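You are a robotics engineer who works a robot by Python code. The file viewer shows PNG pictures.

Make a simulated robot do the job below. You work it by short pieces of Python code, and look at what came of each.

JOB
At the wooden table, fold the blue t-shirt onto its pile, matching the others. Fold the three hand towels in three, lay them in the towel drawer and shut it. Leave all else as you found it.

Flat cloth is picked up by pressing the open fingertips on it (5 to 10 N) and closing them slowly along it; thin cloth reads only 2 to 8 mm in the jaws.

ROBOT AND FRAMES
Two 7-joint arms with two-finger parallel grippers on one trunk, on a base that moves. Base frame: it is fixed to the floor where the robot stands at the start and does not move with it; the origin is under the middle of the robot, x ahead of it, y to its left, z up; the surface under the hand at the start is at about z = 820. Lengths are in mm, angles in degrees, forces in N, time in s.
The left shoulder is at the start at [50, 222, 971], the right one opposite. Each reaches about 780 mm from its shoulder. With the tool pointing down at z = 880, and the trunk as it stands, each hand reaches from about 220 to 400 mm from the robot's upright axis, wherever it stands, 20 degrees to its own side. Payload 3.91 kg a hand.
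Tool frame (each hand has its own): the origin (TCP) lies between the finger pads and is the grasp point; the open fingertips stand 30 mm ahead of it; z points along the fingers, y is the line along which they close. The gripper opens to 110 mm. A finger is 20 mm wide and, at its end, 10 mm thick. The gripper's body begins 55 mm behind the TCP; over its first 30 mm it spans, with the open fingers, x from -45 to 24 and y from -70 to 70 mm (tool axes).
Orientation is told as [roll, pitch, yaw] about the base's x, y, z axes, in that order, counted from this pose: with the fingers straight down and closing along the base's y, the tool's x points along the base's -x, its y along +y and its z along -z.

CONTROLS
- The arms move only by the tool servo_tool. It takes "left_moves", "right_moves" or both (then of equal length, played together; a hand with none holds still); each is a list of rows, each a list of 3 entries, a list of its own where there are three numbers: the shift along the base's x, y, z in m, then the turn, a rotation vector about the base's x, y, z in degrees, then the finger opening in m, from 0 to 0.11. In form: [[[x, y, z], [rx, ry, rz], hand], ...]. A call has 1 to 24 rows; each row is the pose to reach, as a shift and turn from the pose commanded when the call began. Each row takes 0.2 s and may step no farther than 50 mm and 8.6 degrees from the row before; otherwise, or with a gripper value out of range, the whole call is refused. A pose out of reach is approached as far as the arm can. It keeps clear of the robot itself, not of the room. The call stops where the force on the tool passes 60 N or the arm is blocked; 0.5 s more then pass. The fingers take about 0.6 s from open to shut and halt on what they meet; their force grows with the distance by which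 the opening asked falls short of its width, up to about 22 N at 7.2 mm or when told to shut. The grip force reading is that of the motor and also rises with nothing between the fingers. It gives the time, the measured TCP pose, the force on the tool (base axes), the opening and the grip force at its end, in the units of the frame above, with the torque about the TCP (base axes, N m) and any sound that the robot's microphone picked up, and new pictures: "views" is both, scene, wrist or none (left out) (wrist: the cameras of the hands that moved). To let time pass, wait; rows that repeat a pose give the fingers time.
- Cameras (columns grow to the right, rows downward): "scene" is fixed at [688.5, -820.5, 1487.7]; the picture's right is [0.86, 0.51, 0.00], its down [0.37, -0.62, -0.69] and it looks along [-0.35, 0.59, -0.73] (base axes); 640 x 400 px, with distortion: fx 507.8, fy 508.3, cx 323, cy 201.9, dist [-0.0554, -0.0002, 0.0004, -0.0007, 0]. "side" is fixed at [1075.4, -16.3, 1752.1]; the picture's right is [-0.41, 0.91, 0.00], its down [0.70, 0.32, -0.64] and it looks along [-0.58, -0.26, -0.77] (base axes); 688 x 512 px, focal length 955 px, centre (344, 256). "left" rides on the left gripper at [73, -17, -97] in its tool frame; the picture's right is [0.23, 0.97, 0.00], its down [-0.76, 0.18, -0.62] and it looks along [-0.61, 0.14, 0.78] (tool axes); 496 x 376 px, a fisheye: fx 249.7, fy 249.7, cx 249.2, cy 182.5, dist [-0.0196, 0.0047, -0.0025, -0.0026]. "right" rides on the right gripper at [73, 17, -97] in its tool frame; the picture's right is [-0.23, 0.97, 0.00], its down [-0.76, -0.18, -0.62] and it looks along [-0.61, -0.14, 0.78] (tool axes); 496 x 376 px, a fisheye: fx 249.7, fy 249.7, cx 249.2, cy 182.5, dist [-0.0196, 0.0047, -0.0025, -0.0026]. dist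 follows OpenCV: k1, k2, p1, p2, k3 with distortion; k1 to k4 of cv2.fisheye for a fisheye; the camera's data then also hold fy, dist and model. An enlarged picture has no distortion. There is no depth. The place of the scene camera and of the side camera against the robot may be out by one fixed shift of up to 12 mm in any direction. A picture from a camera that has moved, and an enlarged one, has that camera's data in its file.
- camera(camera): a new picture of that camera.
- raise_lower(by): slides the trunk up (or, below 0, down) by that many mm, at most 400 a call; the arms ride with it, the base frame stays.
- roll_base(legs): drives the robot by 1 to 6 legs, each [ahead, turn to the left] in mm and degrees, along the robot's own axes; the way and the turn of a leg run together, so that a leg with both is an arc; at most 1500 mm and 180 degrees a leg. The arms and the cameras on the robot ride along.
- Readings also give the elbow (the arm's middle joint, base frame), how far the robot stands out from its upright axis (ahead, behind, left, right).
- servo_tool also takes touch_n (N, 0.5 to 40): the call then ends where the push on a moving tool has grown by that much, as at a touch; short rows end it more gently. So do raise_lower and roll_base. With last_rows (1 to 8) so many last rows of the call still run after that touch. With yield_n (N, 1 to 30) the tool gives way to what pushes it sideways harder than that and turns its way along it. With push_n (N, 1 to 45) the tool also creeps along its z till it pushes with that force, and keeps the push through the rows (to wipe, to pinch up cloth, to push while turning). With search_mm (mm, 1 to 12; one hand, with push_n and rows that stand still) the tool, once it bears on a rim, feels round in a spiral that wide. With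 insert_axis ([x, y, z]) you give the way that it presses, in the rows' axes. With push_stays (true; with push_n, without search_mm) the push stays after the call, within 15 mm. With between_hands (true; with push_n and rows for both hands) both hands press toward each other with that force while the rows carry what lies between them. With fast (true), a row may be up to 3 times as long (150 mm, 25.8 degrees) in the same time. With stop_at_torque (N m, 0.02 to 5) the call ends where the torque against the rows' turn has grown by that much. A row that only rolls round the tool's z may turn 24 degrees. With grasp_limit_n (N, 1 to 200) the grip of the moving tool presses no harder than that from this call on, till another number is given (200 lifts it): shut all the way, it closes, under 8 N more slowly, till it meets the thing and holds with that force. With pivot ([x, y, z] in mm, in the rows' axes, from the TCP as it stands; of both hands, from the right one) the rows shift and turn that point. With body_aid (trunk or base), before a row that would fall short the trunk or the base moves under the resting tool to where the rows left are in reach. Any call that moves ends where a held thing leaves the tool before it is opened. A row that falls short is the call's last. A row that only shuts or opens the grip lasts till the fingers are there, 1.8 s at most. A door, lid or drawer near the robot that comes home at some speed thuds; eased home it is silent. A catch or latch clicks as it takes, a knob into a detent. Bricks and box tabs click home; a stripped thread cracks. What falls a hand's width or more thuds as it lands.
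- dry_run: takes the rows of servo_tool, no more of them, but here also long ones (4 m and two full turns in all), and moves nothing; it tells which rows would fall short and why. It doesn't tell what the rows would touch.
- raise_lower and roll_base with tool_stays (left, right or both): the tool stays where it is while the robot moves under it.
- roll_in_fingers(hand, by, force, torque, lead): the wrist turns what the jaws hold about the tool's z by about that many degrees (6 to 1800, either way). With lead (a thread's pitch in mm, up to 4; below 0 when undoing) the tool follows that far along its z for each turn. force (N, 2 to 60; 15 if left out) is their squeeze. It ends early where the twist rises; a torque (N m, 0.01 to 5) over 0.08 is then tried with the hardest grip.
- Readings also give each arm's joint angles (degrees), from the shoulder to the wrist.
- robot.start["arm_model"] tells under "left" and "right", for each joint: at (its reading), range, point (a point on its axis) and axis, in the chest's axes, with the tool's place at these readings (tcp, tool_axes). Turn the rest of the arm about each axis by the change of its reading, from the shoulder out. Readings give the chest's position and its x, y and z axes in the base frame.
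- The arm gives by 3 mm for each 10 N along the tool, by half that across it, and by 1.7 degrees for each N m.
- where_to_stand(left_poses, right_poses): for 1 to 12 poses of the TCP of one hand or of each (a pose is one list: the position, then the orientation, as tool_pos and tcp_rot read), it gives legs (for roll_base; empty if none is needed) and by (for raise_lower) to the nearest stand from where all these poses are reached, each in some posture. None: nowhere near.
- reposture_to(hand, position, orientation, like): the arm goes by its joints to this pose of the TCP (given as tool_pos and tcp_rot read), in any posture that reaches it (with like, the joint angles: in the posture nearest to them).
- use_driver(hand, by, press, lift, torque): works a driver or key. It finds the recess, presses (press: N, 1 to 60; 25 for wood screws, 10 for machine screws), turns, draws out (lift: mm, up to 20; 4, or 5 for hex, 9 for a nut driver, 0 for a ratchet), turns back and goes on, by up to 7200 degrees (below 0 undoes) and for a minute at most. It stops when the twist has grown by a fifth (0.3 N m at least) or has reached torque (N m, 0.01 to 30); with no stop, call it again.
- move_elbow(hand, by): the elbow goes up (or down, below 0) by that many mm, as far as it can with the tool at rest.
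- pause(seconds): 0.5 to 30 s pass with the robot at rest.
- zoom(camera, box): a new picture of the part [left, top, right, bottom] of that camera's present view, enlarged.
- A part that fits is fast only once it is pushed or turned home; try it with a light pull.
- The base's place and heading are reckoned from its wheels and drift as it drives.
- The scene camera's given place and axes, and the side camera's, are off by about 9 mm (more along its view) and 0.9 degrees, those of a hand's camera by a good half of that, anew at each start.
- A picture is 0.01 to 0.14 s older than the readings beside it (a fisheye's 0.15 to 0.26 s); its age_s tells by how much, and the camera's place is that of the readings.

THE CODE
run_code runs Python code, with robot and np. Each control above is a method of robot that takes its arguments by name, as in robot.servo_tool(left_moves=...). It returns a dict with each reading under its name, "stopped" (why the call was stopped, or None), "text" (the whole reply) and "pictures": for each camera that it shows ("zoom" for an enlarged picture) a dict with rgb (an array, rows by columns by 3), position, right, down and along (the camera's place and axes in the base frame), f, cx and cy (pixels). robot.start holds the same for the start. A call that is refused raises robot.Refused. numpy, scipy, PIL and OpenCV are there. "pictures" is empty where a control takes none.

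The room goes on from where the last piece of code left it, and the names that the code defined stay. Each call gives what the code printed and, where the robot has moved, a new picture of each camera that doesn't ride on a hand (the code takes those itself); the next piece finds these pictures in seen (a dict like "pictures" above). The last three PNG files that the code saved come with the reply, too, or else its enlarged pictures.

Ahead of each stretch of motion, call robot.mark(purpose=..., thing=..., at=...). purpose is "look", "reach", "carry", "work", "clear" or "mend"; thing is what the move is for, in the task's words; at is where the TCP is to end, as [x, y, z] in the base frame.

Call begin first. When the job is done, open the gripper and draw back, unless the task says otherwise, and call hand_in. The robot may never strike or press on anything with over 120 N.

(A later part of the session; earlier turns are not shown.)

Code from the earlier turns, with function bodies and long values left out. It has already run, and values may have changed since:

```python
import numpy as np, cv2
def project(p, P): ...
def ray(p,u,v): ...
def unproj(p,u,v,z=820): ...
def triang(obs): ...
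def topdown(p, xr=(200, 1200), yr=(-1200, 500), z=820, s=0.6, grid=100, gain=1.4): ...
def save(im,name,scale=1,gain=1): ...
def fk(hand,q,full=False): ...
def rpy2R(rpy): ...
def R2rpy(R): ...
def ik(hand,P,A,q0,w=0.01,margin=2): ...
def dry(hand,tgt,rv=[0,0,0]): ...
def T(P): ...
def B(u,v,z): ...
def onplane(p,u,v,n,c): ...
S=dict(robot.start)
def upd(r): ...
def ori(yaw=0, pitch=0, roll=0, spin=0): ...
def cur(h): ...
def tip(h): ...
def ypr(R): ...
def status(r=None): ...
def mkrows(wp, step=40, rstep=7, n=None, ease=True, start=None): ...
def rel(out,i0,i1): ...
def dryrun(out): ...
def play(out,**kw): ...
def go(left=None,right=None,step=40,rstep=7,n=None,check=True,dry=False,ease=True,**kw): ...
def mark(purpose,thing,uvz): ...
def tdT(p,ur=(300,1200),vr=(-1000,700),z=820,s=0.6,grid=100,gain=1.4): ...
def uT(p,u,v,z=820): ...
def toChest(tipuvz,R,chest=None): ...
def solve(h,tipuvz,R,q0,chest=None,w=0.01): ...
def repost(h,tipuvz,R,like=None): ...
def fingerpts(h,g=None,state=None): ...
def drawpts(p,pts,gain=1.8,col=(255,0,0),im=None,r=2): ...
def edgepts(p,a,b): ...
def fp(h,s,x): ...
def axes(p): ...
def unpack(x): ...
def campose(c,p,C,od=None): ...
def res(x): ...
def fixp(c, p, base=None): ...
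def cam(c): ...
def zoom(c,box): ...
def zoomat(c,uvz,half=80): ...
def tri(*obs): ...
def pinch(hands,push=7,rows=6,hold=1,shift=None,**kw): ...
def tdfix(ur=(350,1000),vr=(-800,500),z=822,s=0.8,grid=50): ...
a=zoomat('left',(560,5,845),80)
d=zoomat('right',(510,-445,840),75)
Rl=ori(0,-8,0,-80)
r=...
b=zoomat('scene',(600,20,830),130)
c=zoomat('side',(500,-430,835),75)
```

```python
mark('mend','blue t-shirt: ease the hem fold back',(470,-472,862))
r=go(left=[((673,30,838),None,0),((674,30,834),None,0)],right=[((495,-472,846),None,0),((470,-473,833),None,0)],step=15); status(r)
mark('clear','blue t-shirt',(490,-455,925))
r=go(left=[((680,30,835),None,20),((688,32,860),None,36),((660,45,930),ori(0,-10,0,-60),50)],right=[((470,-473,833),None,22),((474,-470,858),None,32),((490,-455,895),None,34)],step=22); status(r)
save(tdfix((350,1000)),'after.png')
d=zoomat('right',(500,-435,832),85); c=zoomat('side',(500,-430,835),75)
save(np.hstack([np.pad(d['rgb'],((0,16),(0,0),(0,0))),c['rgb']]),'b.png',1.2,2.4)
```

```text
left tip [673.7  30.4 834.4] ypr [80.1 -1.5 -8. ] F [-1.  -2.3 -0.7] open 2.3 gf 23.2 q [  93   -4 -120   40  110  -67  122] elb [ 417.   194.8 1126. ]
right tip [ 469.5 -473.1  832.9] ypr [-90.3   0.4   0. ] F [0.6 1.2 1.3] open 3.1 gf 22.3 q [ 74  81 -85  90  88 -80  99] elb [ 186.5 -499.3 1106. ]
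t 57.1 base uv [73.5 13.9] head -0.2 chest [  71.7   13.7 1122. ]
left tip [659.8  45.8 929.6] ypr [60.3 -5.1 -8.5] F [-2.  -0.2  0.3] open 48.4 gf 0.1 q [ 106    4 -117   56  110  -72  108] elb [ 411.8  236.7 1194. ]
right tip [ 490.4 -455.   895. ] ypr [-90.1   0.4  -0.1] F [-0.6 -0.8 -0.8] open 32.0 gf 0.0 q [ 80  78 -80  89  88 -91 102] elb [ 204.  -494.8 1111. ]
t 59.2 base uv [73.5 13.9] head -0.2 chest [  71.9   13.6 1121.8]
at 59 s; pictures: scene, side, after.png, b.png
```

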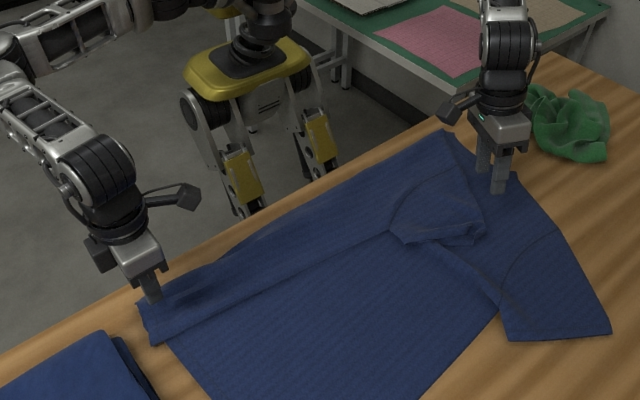

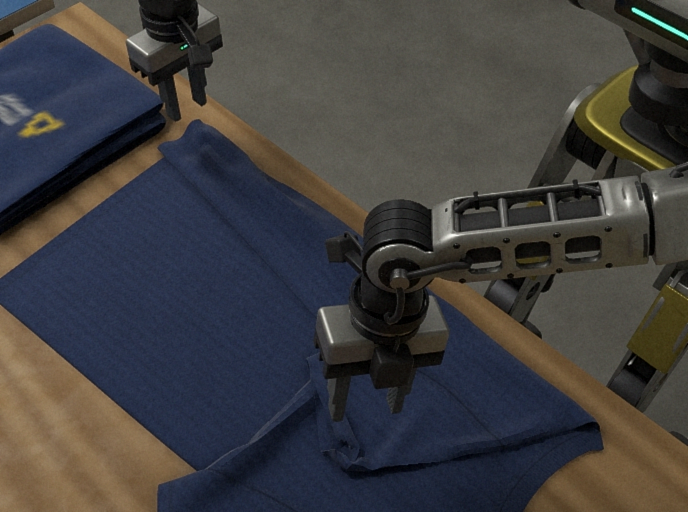

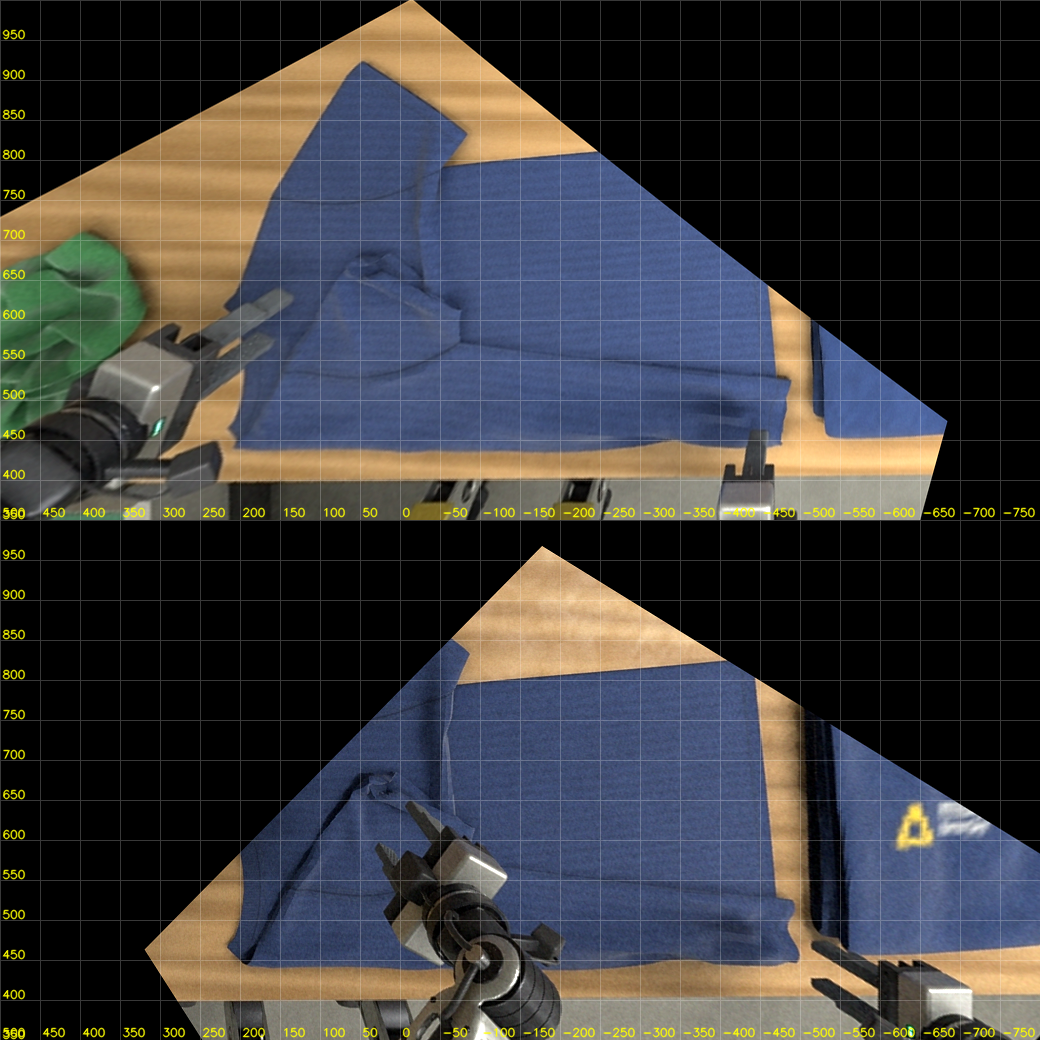

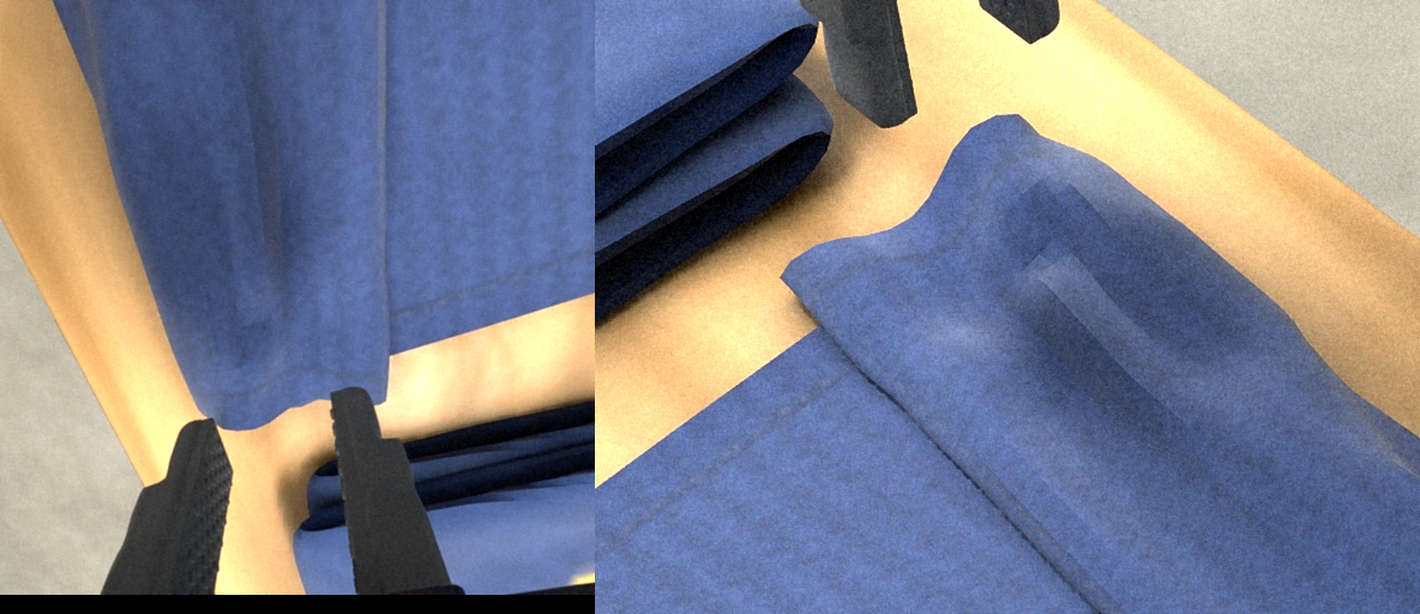

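```python
a=zoomat('left',(660,30,830),70); b=zoomat('scene',(660,30,830),60); c=zoomat('side',(660,30,830),60)
save(a['rgb'],'a.png',1.2,2.4)
save(np.hstack([np.pad(b['rgb'],((0,115),(0,0),(0,0))),c['rgb']]),'b.png',1,2.4)
```

```text
at 59 s; pictures: a.png, b.png
```

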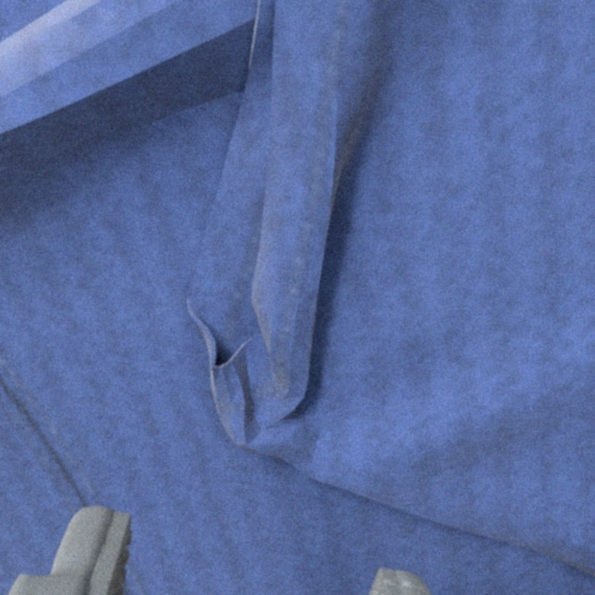

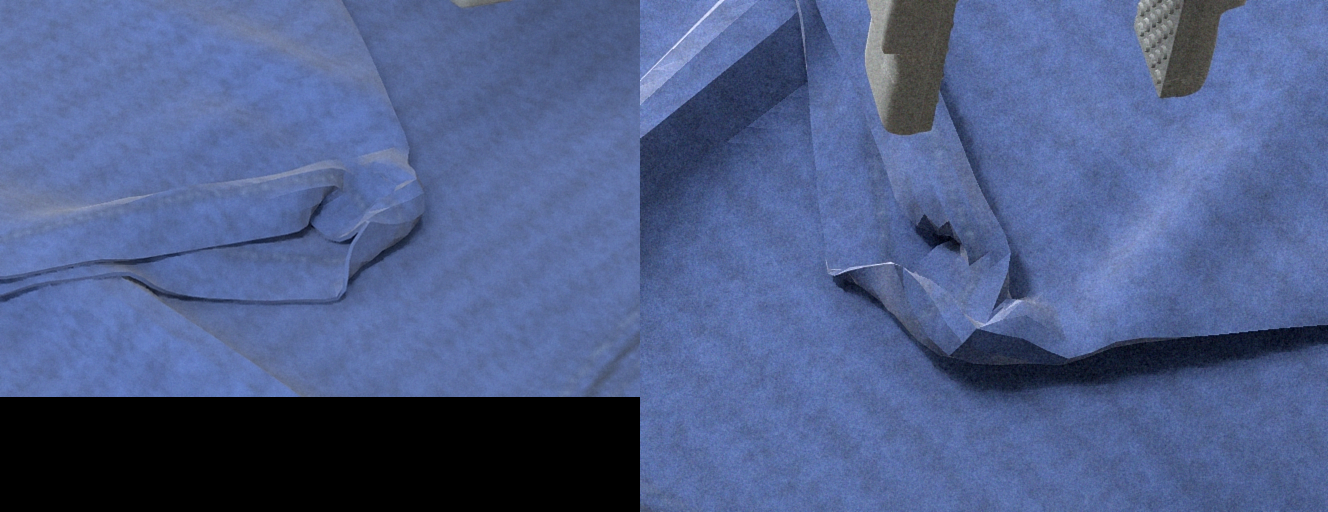

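```python
print(tri((a,188/1.2,300/1.2),(b,341,297)),tri((a,240/1.2,443/1.2),(b,420,200)),tri((b,341,297),(c,828-640,270)))
mark('mend','blue t-shirt: take the near sleeve tip',(668,36,857))
r=go(left=[((667,38,870),ori(0,-4,0,-80),44),((668,36,827.5),ori(0,-2,0,-85),44)],step=22); status(r)
a=zoomat('left',(668,36,830),60)
r=go(left=[((655,36,827),None,0),((655,36,827),None,0)],n=5,ease=False); status(r)
b=zoomat('left',(668,36,830),60)
save(np.hstack([a['rgb'],b['rgb']]),'a.png',1.2,2.4)
```

```text
(array([686.1,   9.3, 825. ]), array([0.7, 0.7])) (array([680.7,  49.5, 833.9]), array([0.4, 0.4])) (array([687.6,   7.4, 828.2]), array([0.2, 0.2]))
left tip [667.7  35.  827.3] ypr [85.2  0.  -2. ] F [-2.4 -0.7  1.1] open 45.2 gf 0.0 q [  88   -8 -116   27  112  -75  118] elb [ 413.1  174.  1104. ]
right tip [ 490.3 -455.   894.8] ypr [-90.    0.4  -0.1] F [-0.3 -0.8 -0.7] open 32.0 gf 0.0 q [ 80  78 -80  89  88 -91 102] elb [ 204.  -494.8 1111. ]
t 60.9 base uv [73.5 13.9] head -0.2 chest [  71.8   13.6 1121.8]
left tip [656.2  35.8 827.8] ypr [85.1  0.  -2.2] F [ 0.2 -0.3  1.5] open 3.9 gf 17.4 q [  92   -5 -121   38  116  -71  123] elb [ 417.4  193.8 1122. ]
right tip [ 490.2 -455.   894.7] ypr [-90.    0.4  -0.1] F [-0.6 -0.6 -0.4] open 32.0 gf 0.0 q [ 80  78 -80  89  88 -91 102] elb [ 204.  -494.8 1112. ]
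t 62.6 base uv [73.5 13.9] head -0.2 chest [  71.8   13.6 1122.4]
at 63 s; pictures: scene, side, a.png
```

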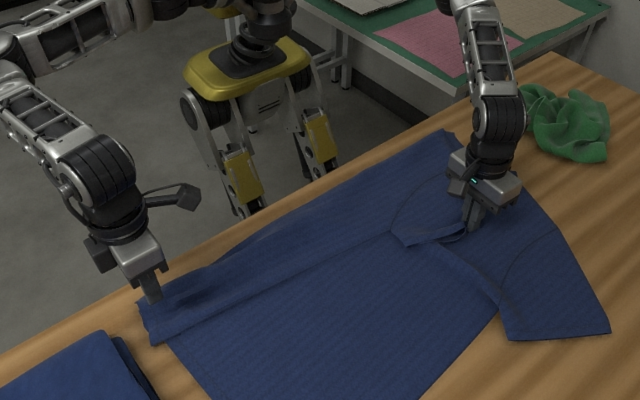

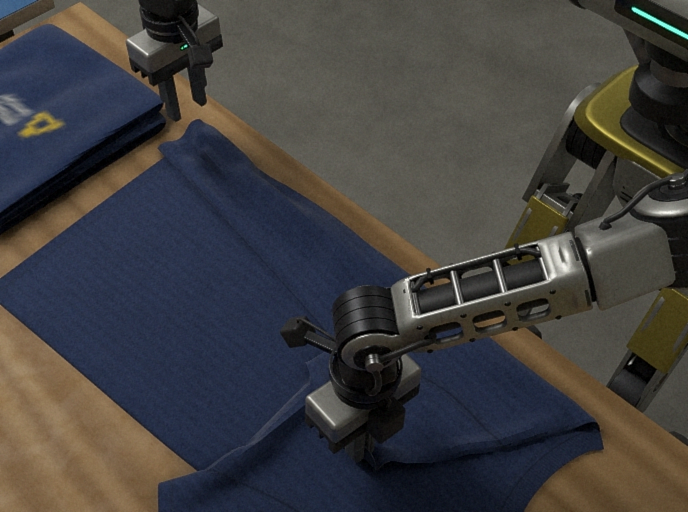

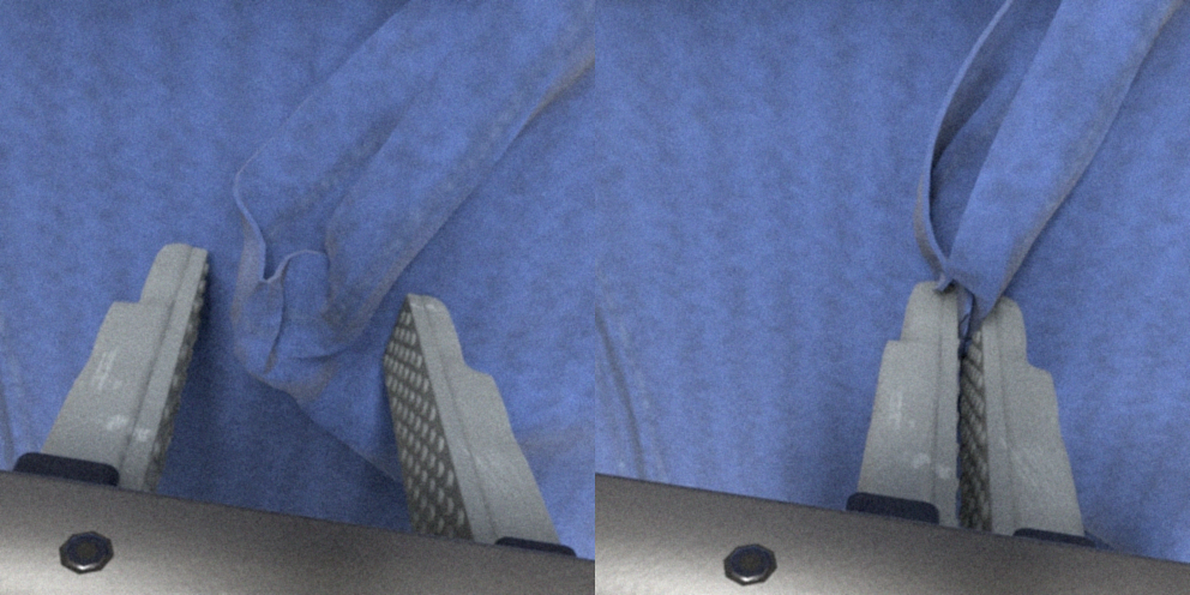

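```python
mark('mend','blue t-shirt: raise the near flap',(405,45,1078))
r=go(left=[((640,38,890),None,0),((570,40,985),ori(0,-6,0,-80),0),((480,43,1035),ori(0,-12,0,-78),0),((400,46,1046),ori(0,-15,0,-76),0)],step=28); status(r)
save(tdfix((350,1000)),'after.png')
```

```text
left tip [ 399.7   46.8 1045.2] ypr [ 76.6  -3.8 -14.3] F [-1.1 -0.6 -1. ] open 3.5 gf 17.4 q [ 140   20 -108  121  118  -71  167] elb [ 308.3  320.4 1339. ]
right tip [ 490.3 -454.9  894.7] ypr [-90.    0.4  -0.1] F [-0.2 -0.6 -0.4] open 32.0 gf 0.1 q [ 80  78 -80  89  88 -91 102] elb [ 204.  -494.8 1112. ]
t 66.1 base uv [73.5 13.9] head -0.2 chest [  71.9   13.5 1122.2]
at 67 s; pictures: scene, side, after.png
```

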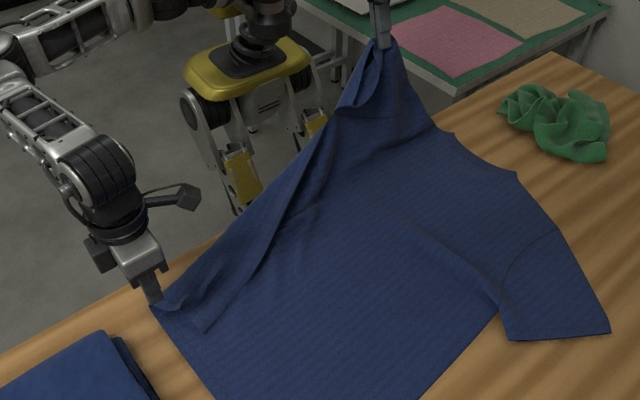

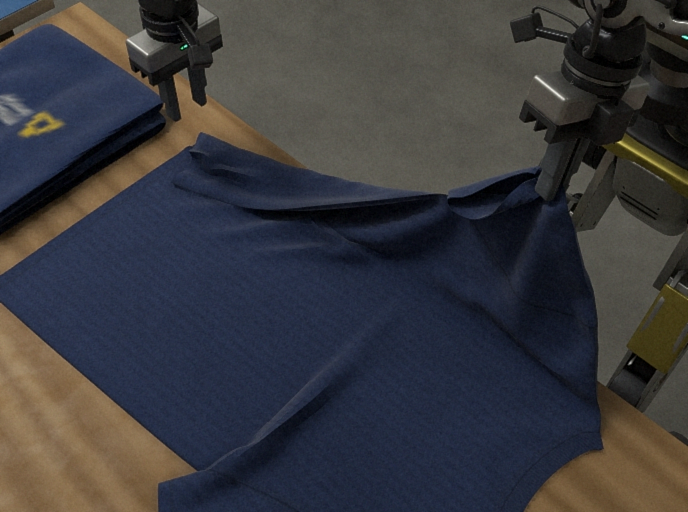

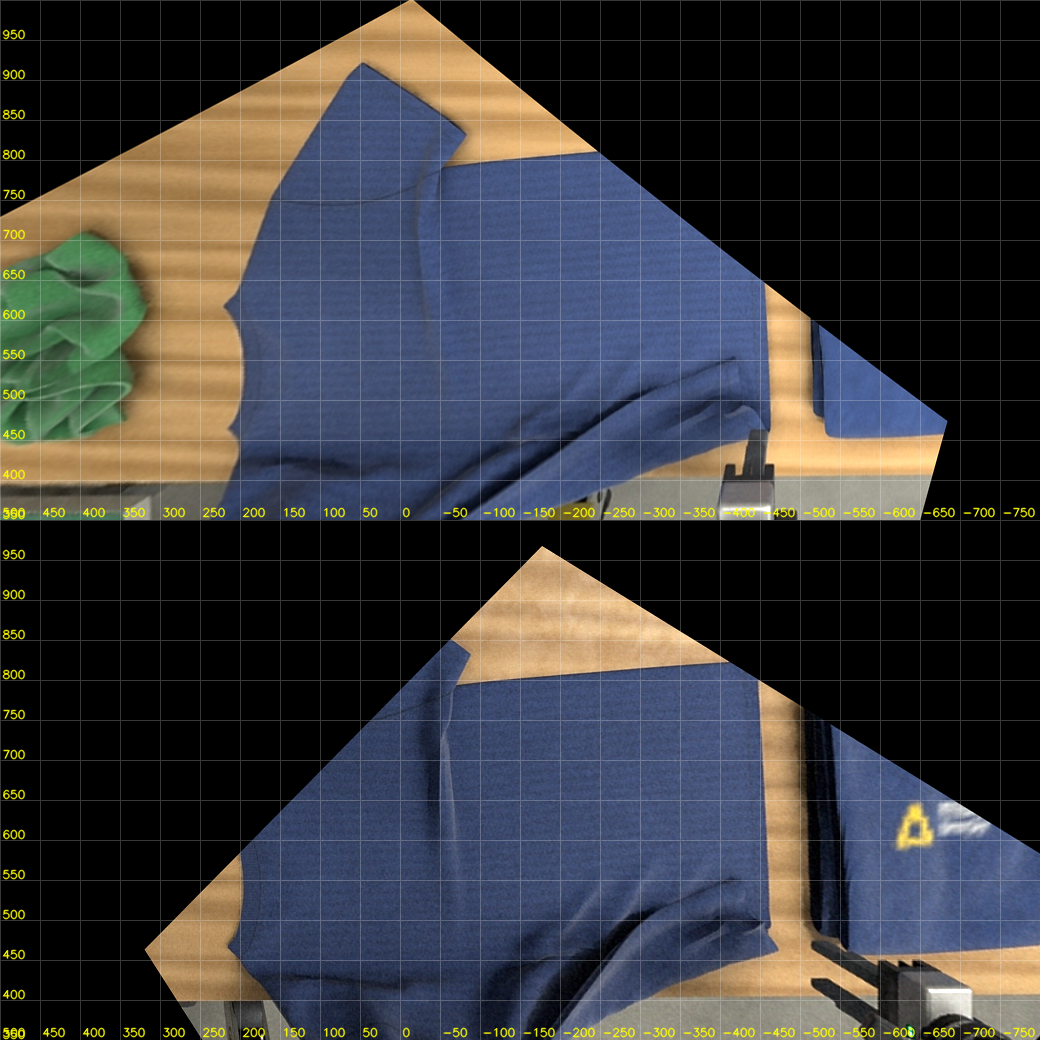

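```python
a=zoomat('right',(520,-410,830),80); b=zoomat('scene',(520,-410,830),70); c=zoomat('side',(520,-410,830),70)
save(a['rgb'],'a.png',1.2,2.4)
save(np.hstack([np.pad(b['rgb'],((0,115),(0,0),(0,0))),c['rgb']]),'b.png',1,2.4)
```

```text
at 71 s; pictures: a.png, b.png
```

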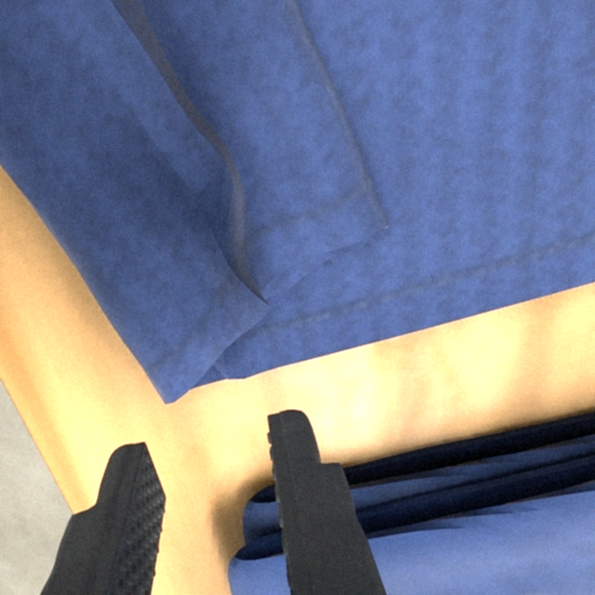

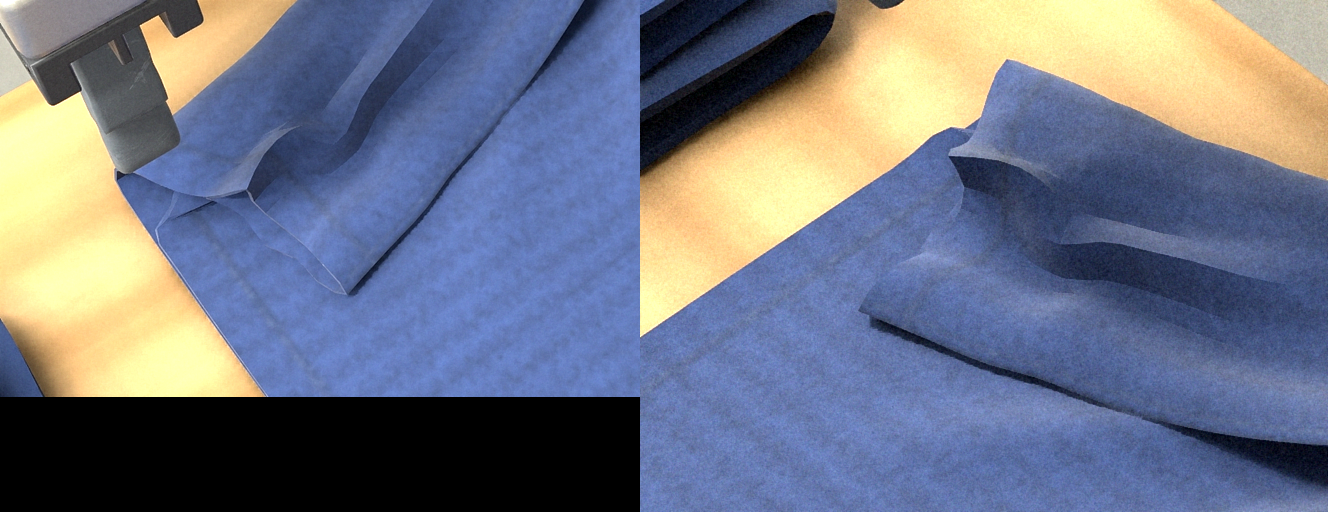

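```python
X,res_=tri((a,387/1.2,226/1.2),(b,347,294),(c,860-640,311)); print(X,res_)
cu,cv=X[0],X[1]
mark('mend','blue t-shirt: take the near hem corner',(cu-25,cv+10,856))
r=go(right=[((cu-14,cv+8,862),None,44),((cu-12,cv+10,826),None,44)],step=20); status(r)
a=zoomat('right',(cu-12,cv+10,830),60)
r=go(right=[((cu-27,cv+10,825.5),None,0),((cu-27,cv+10,825.5),None,0)],n=6,ease=False); status(r)
b=zoomat('right',(cu-12,cv+10,830),60)
save(np.hstack([a['rgb'],b['rgb']]),'a.png',1.2,2.4)
```

```text
[ 555.1 -421.6  825.5] [1.7 0.7 1.3]
left tip [ 400.    46.9 1045.2] ypr [ 76.5  -3.8 -14.3] F [-1.2 -0.9 -1. ] open 3.5 gf 17.8 q [ 140   20 -108  121  118  -71  167] elb [ 308.3  320.4 1339. ]
right tip [ 542.7 -411.8  825.9] ypr [-90.    0.5  -0.2] F [-2.5 -1.1  1.7] open 43.3 gf 0.0 q [ 76  65 -84  80  86 -82 105] elb [ 262.8 -469.3 1087. ]
t 73.0 base uv [73.5 13.9] head -0.2 chest [  71.9   13.6 1121.8]
left tip [ 399.9   47.  1045.1] ypr [ 76.5  -3.8 -14.3] F [-1.2 -0.9 -0.7] open 3.5 gf 17.6 q [ 140   20 -108  121  118  -71  167] elb [ 308.3  320.4 1338. ]
right tip [ 528.5 -411.3  826.2] ypr [-90.    0.5  -0.2] F [-1.7 -0.   1.5] open 3.1 gf 22.1 q [ 75  67 -84  84  86 -82 106] elb [ 250.4 -476.1 1089. ]
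t 74.8 base uv [73.5 13.9] head -0.2 chest [  71.8   13.6 1121.7]
at 75 s; pictures: scene, side, a.png
```

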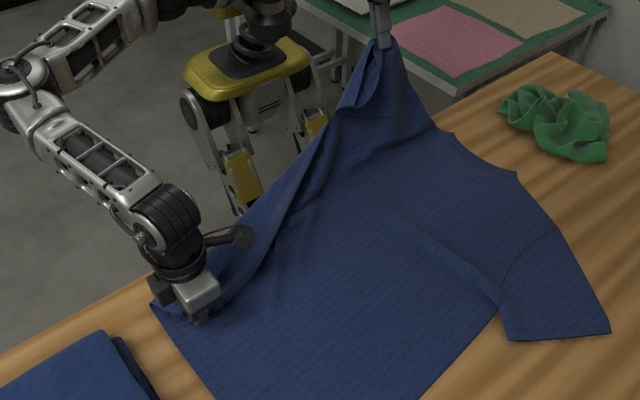

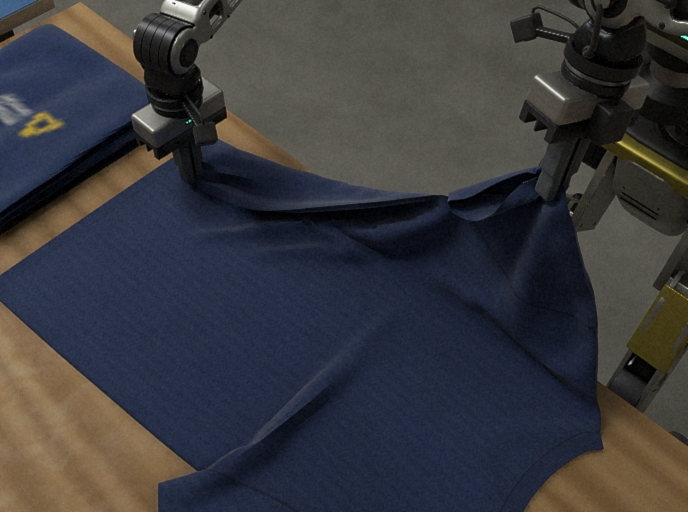

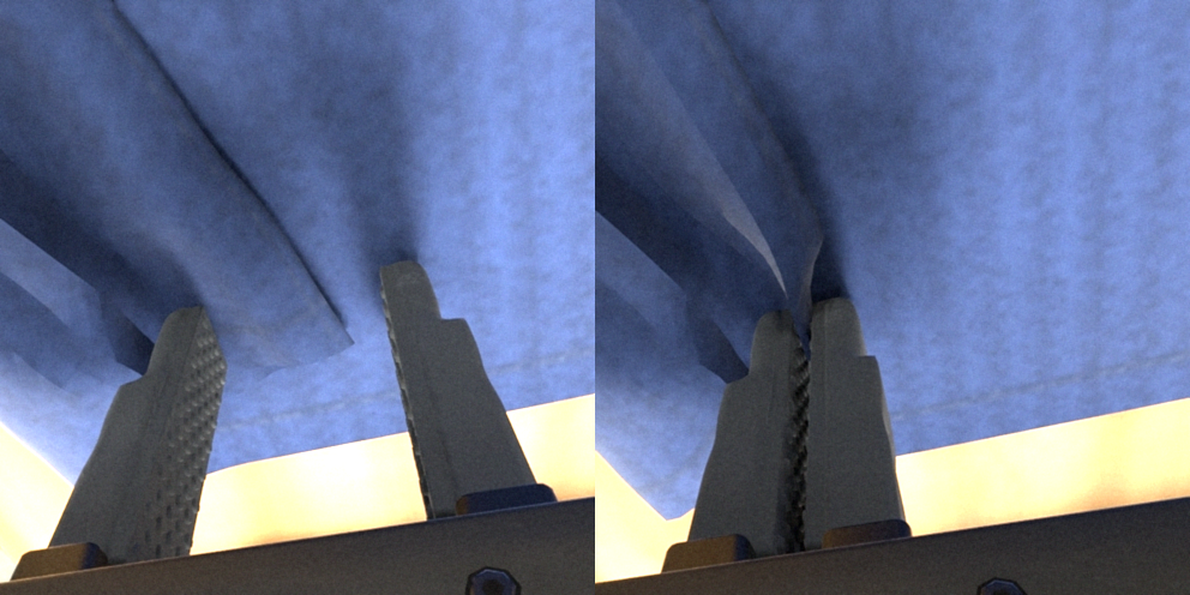

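```python
mark('work','blue t-shirt: lay the near flap down',(645,42,866))
r=go(left=[((470,44,1020),ori(0,-8,0,-80),0),((550,43,965),ori(0,-4,0,-84),0),((610,42,900),ori(0,0,0,-88),0),((640,42,838),ori(0,2,0,-88),0)],
     right=[((505,-425,850),None,0),((500,-448,862),None,0),((508,-462,854),None,0),((518,-466,834),None,0)],step=28); status(r)
save(tdfix((350,1000)),'after.png')
```

```text
left tip [639.2  41.5 838.4] ypr [88.   0.5  1.7] F [-1.3 -0.3 -0.4] open 3.5 gf 17.9 q [  93   -2 -119   42  116  -75  127] elb [ 418.7  207.2 1129. ]
right tip [ 518.3 -466.1  833.4] ypr [-89.9   0.5  -0.2] F [-1.4 -0.6  0.6] open 3.1 gf 22.5 q [ 74  71 -82  78  87 -82  97] elb [ 233.  -483.8 1093. ]
t 77.9 base uv [73.5 13.9] head -0.2 chest [  71.8   13.6 1121.4]
at 78 s; pictures: scene, side, after.png
```

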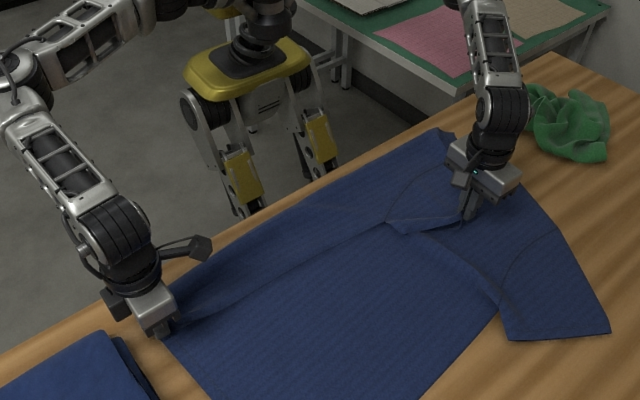

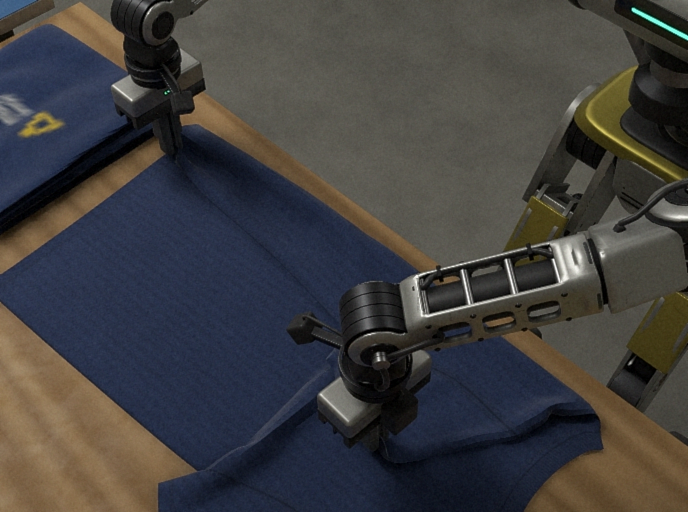

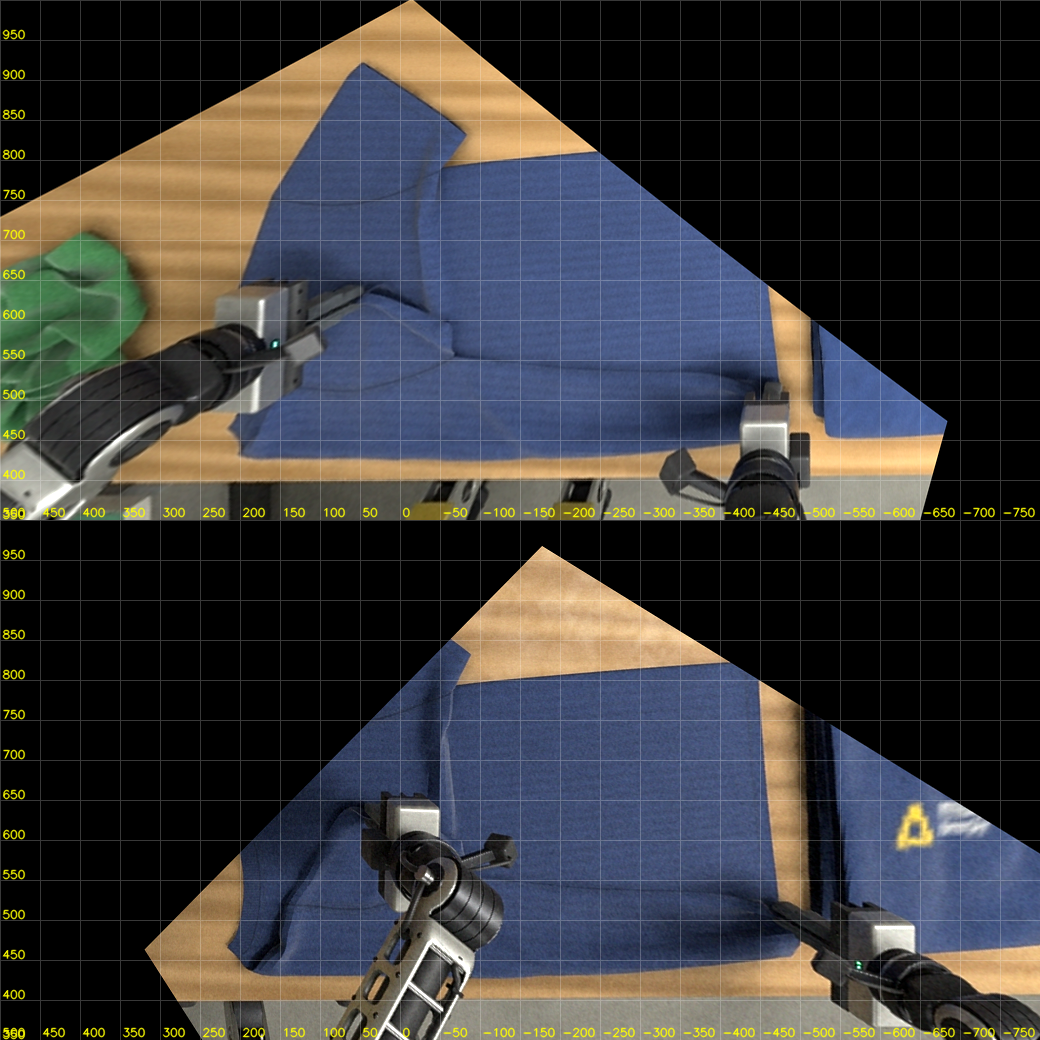

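```python
mark('clear','blue t-shirt',(650,42,900))
r=go(left=[((646,42,833),None,18),((655,44,850),None,34),((650,50,875),None,50)],right=[((524,-466,832),None,18),((534,-464,848),None,34),((540,-440,875),None,50)],step=20); status(r)
mark('reach','blue t-shirt, far side',(855,-160,1005))
r=upd(robot.raise_lower(by=100)); 
r=upd(robot.roll_base(legs=[[125,-57],[124,47]])); status(r); print(S['stands out'],S['trunk travel left (down, up)'])
save(tdfix((350,1000)),'after.png')
pl=cam('left'); pr=cam('right')
save(np.hstack([pl['rgb'],pr['rgb']]),'a.png',1.5,1.4)
```

```text
left tip [650.9  49.7 874.7] ypr [88.   0.6  1.7] F [-0.1 -1.  -0.7] open 49.9 gf 0.1 q [  96   -3 -119   38  119  -79  124] elb [ 417.9  203.7 1147. ]
right tip [ 540.2 -440.3  875.4] ypr [-90.    0.5  -0.2] F [ 0.7 -0.3  0.9] open 49.5 gf 0.0 q [ 82  67 -83  78  88 -88 100] elb [ 254.5 -475.6 1106. ]
t 79.4 base uv [73.5 13.9] head -0.2 chest [  71.9   13.5 1123.1]
STOPPED: stopped in leg 2: the robot was blocked (the scanner: something stands in the base's way); the commanded pose is now the measured one
left tip [ 825.9 -218.6  974.7] ypr [72.3  0.4  1.9] F [-0.2 -0.6  0.8] open 49.9 gf 0.0 q [  96   -3 -119   38  119  -79  123] elb [ 642.8   -8.3 1246. ]
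right tip [ 586.6 -660.1  975. ] ypr [-105.7    0.6   -0.1] F [-0.1 -0.6 -0.4] open 49.5 gf 0.2 q [ 81  67 -82  78  87 -88 100] elb [ 301.8 -617.  1204. ]
t 90.3 base uv [259.6 -97.4] head -15.7 chest [ 258.9  -96.7 1221.9]
[640.0, 290.0, 290.0, 550.0] [-464.0, 19.0]
at 90 s; pictures: scene, side, after.png, a.png
```

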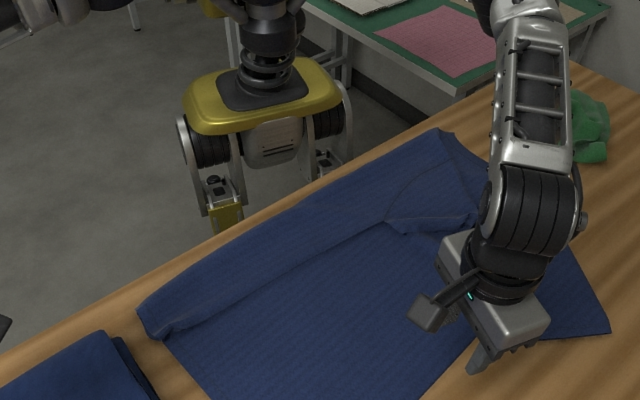

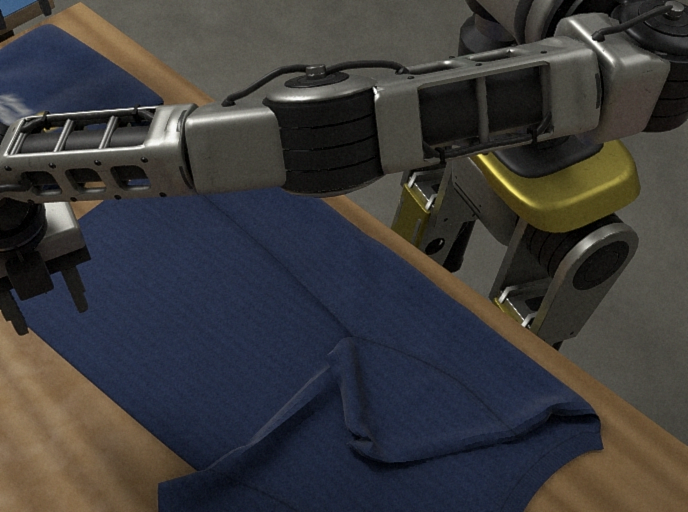

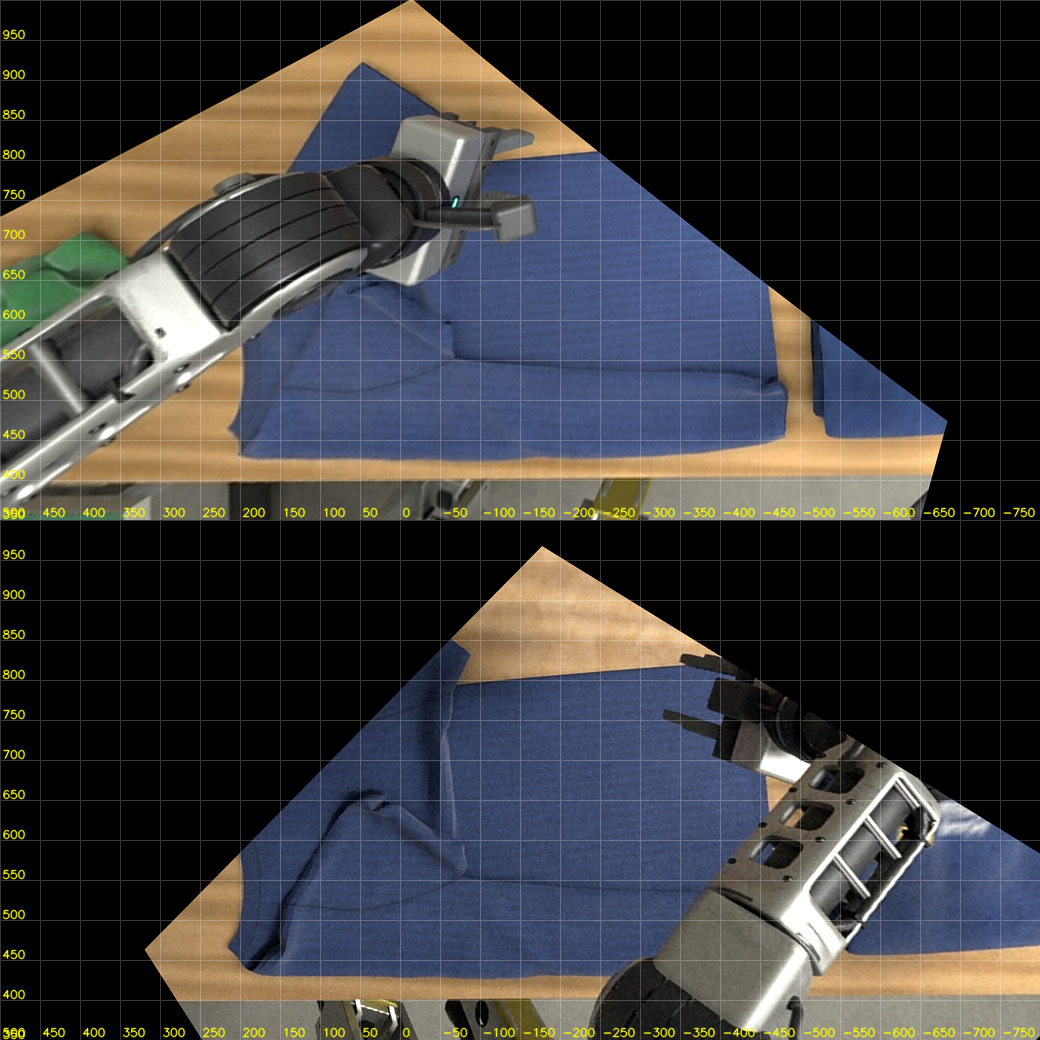

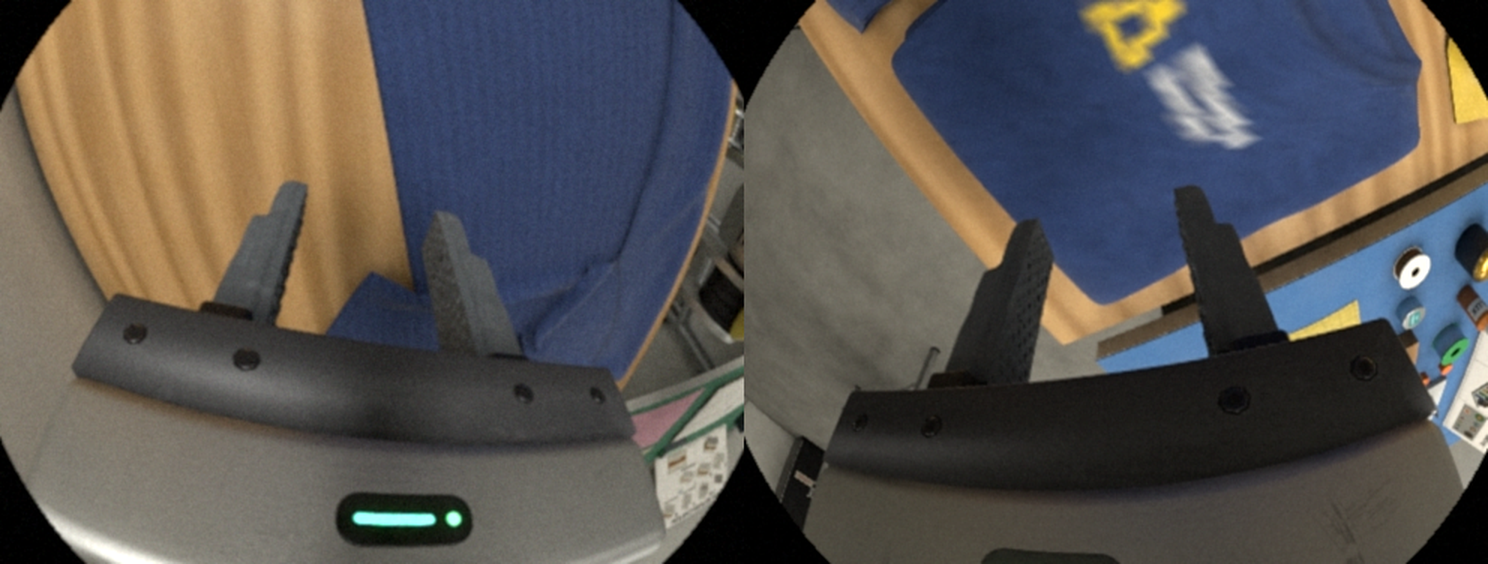

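```python
def showtips(h,cams=('scene','side'),half=60,name='b.png'):
    ims=[];zs=[]
    for c in cams:
        z=zoomat(c,tip(h),half); zs.append(z); im=drawpts(z,fingerpts(h),2.0); ims.append(np.pad(im,((0,512-im.shape[0]),(0,0),(0,0))))
    save(np.hstack(ims),name); return zs
zs=showtips('left')
a=tdT(cam('left'),(650,1000),(-550,50),823,1.5,50,1.6); b=tdT(cam('side'),(650,1000),(-550,50),823,1.5,50,1.6)
save(np.vstack([a,b]),'a.png')
```

```text
at 90 s; pictures: b.png, a.png
```

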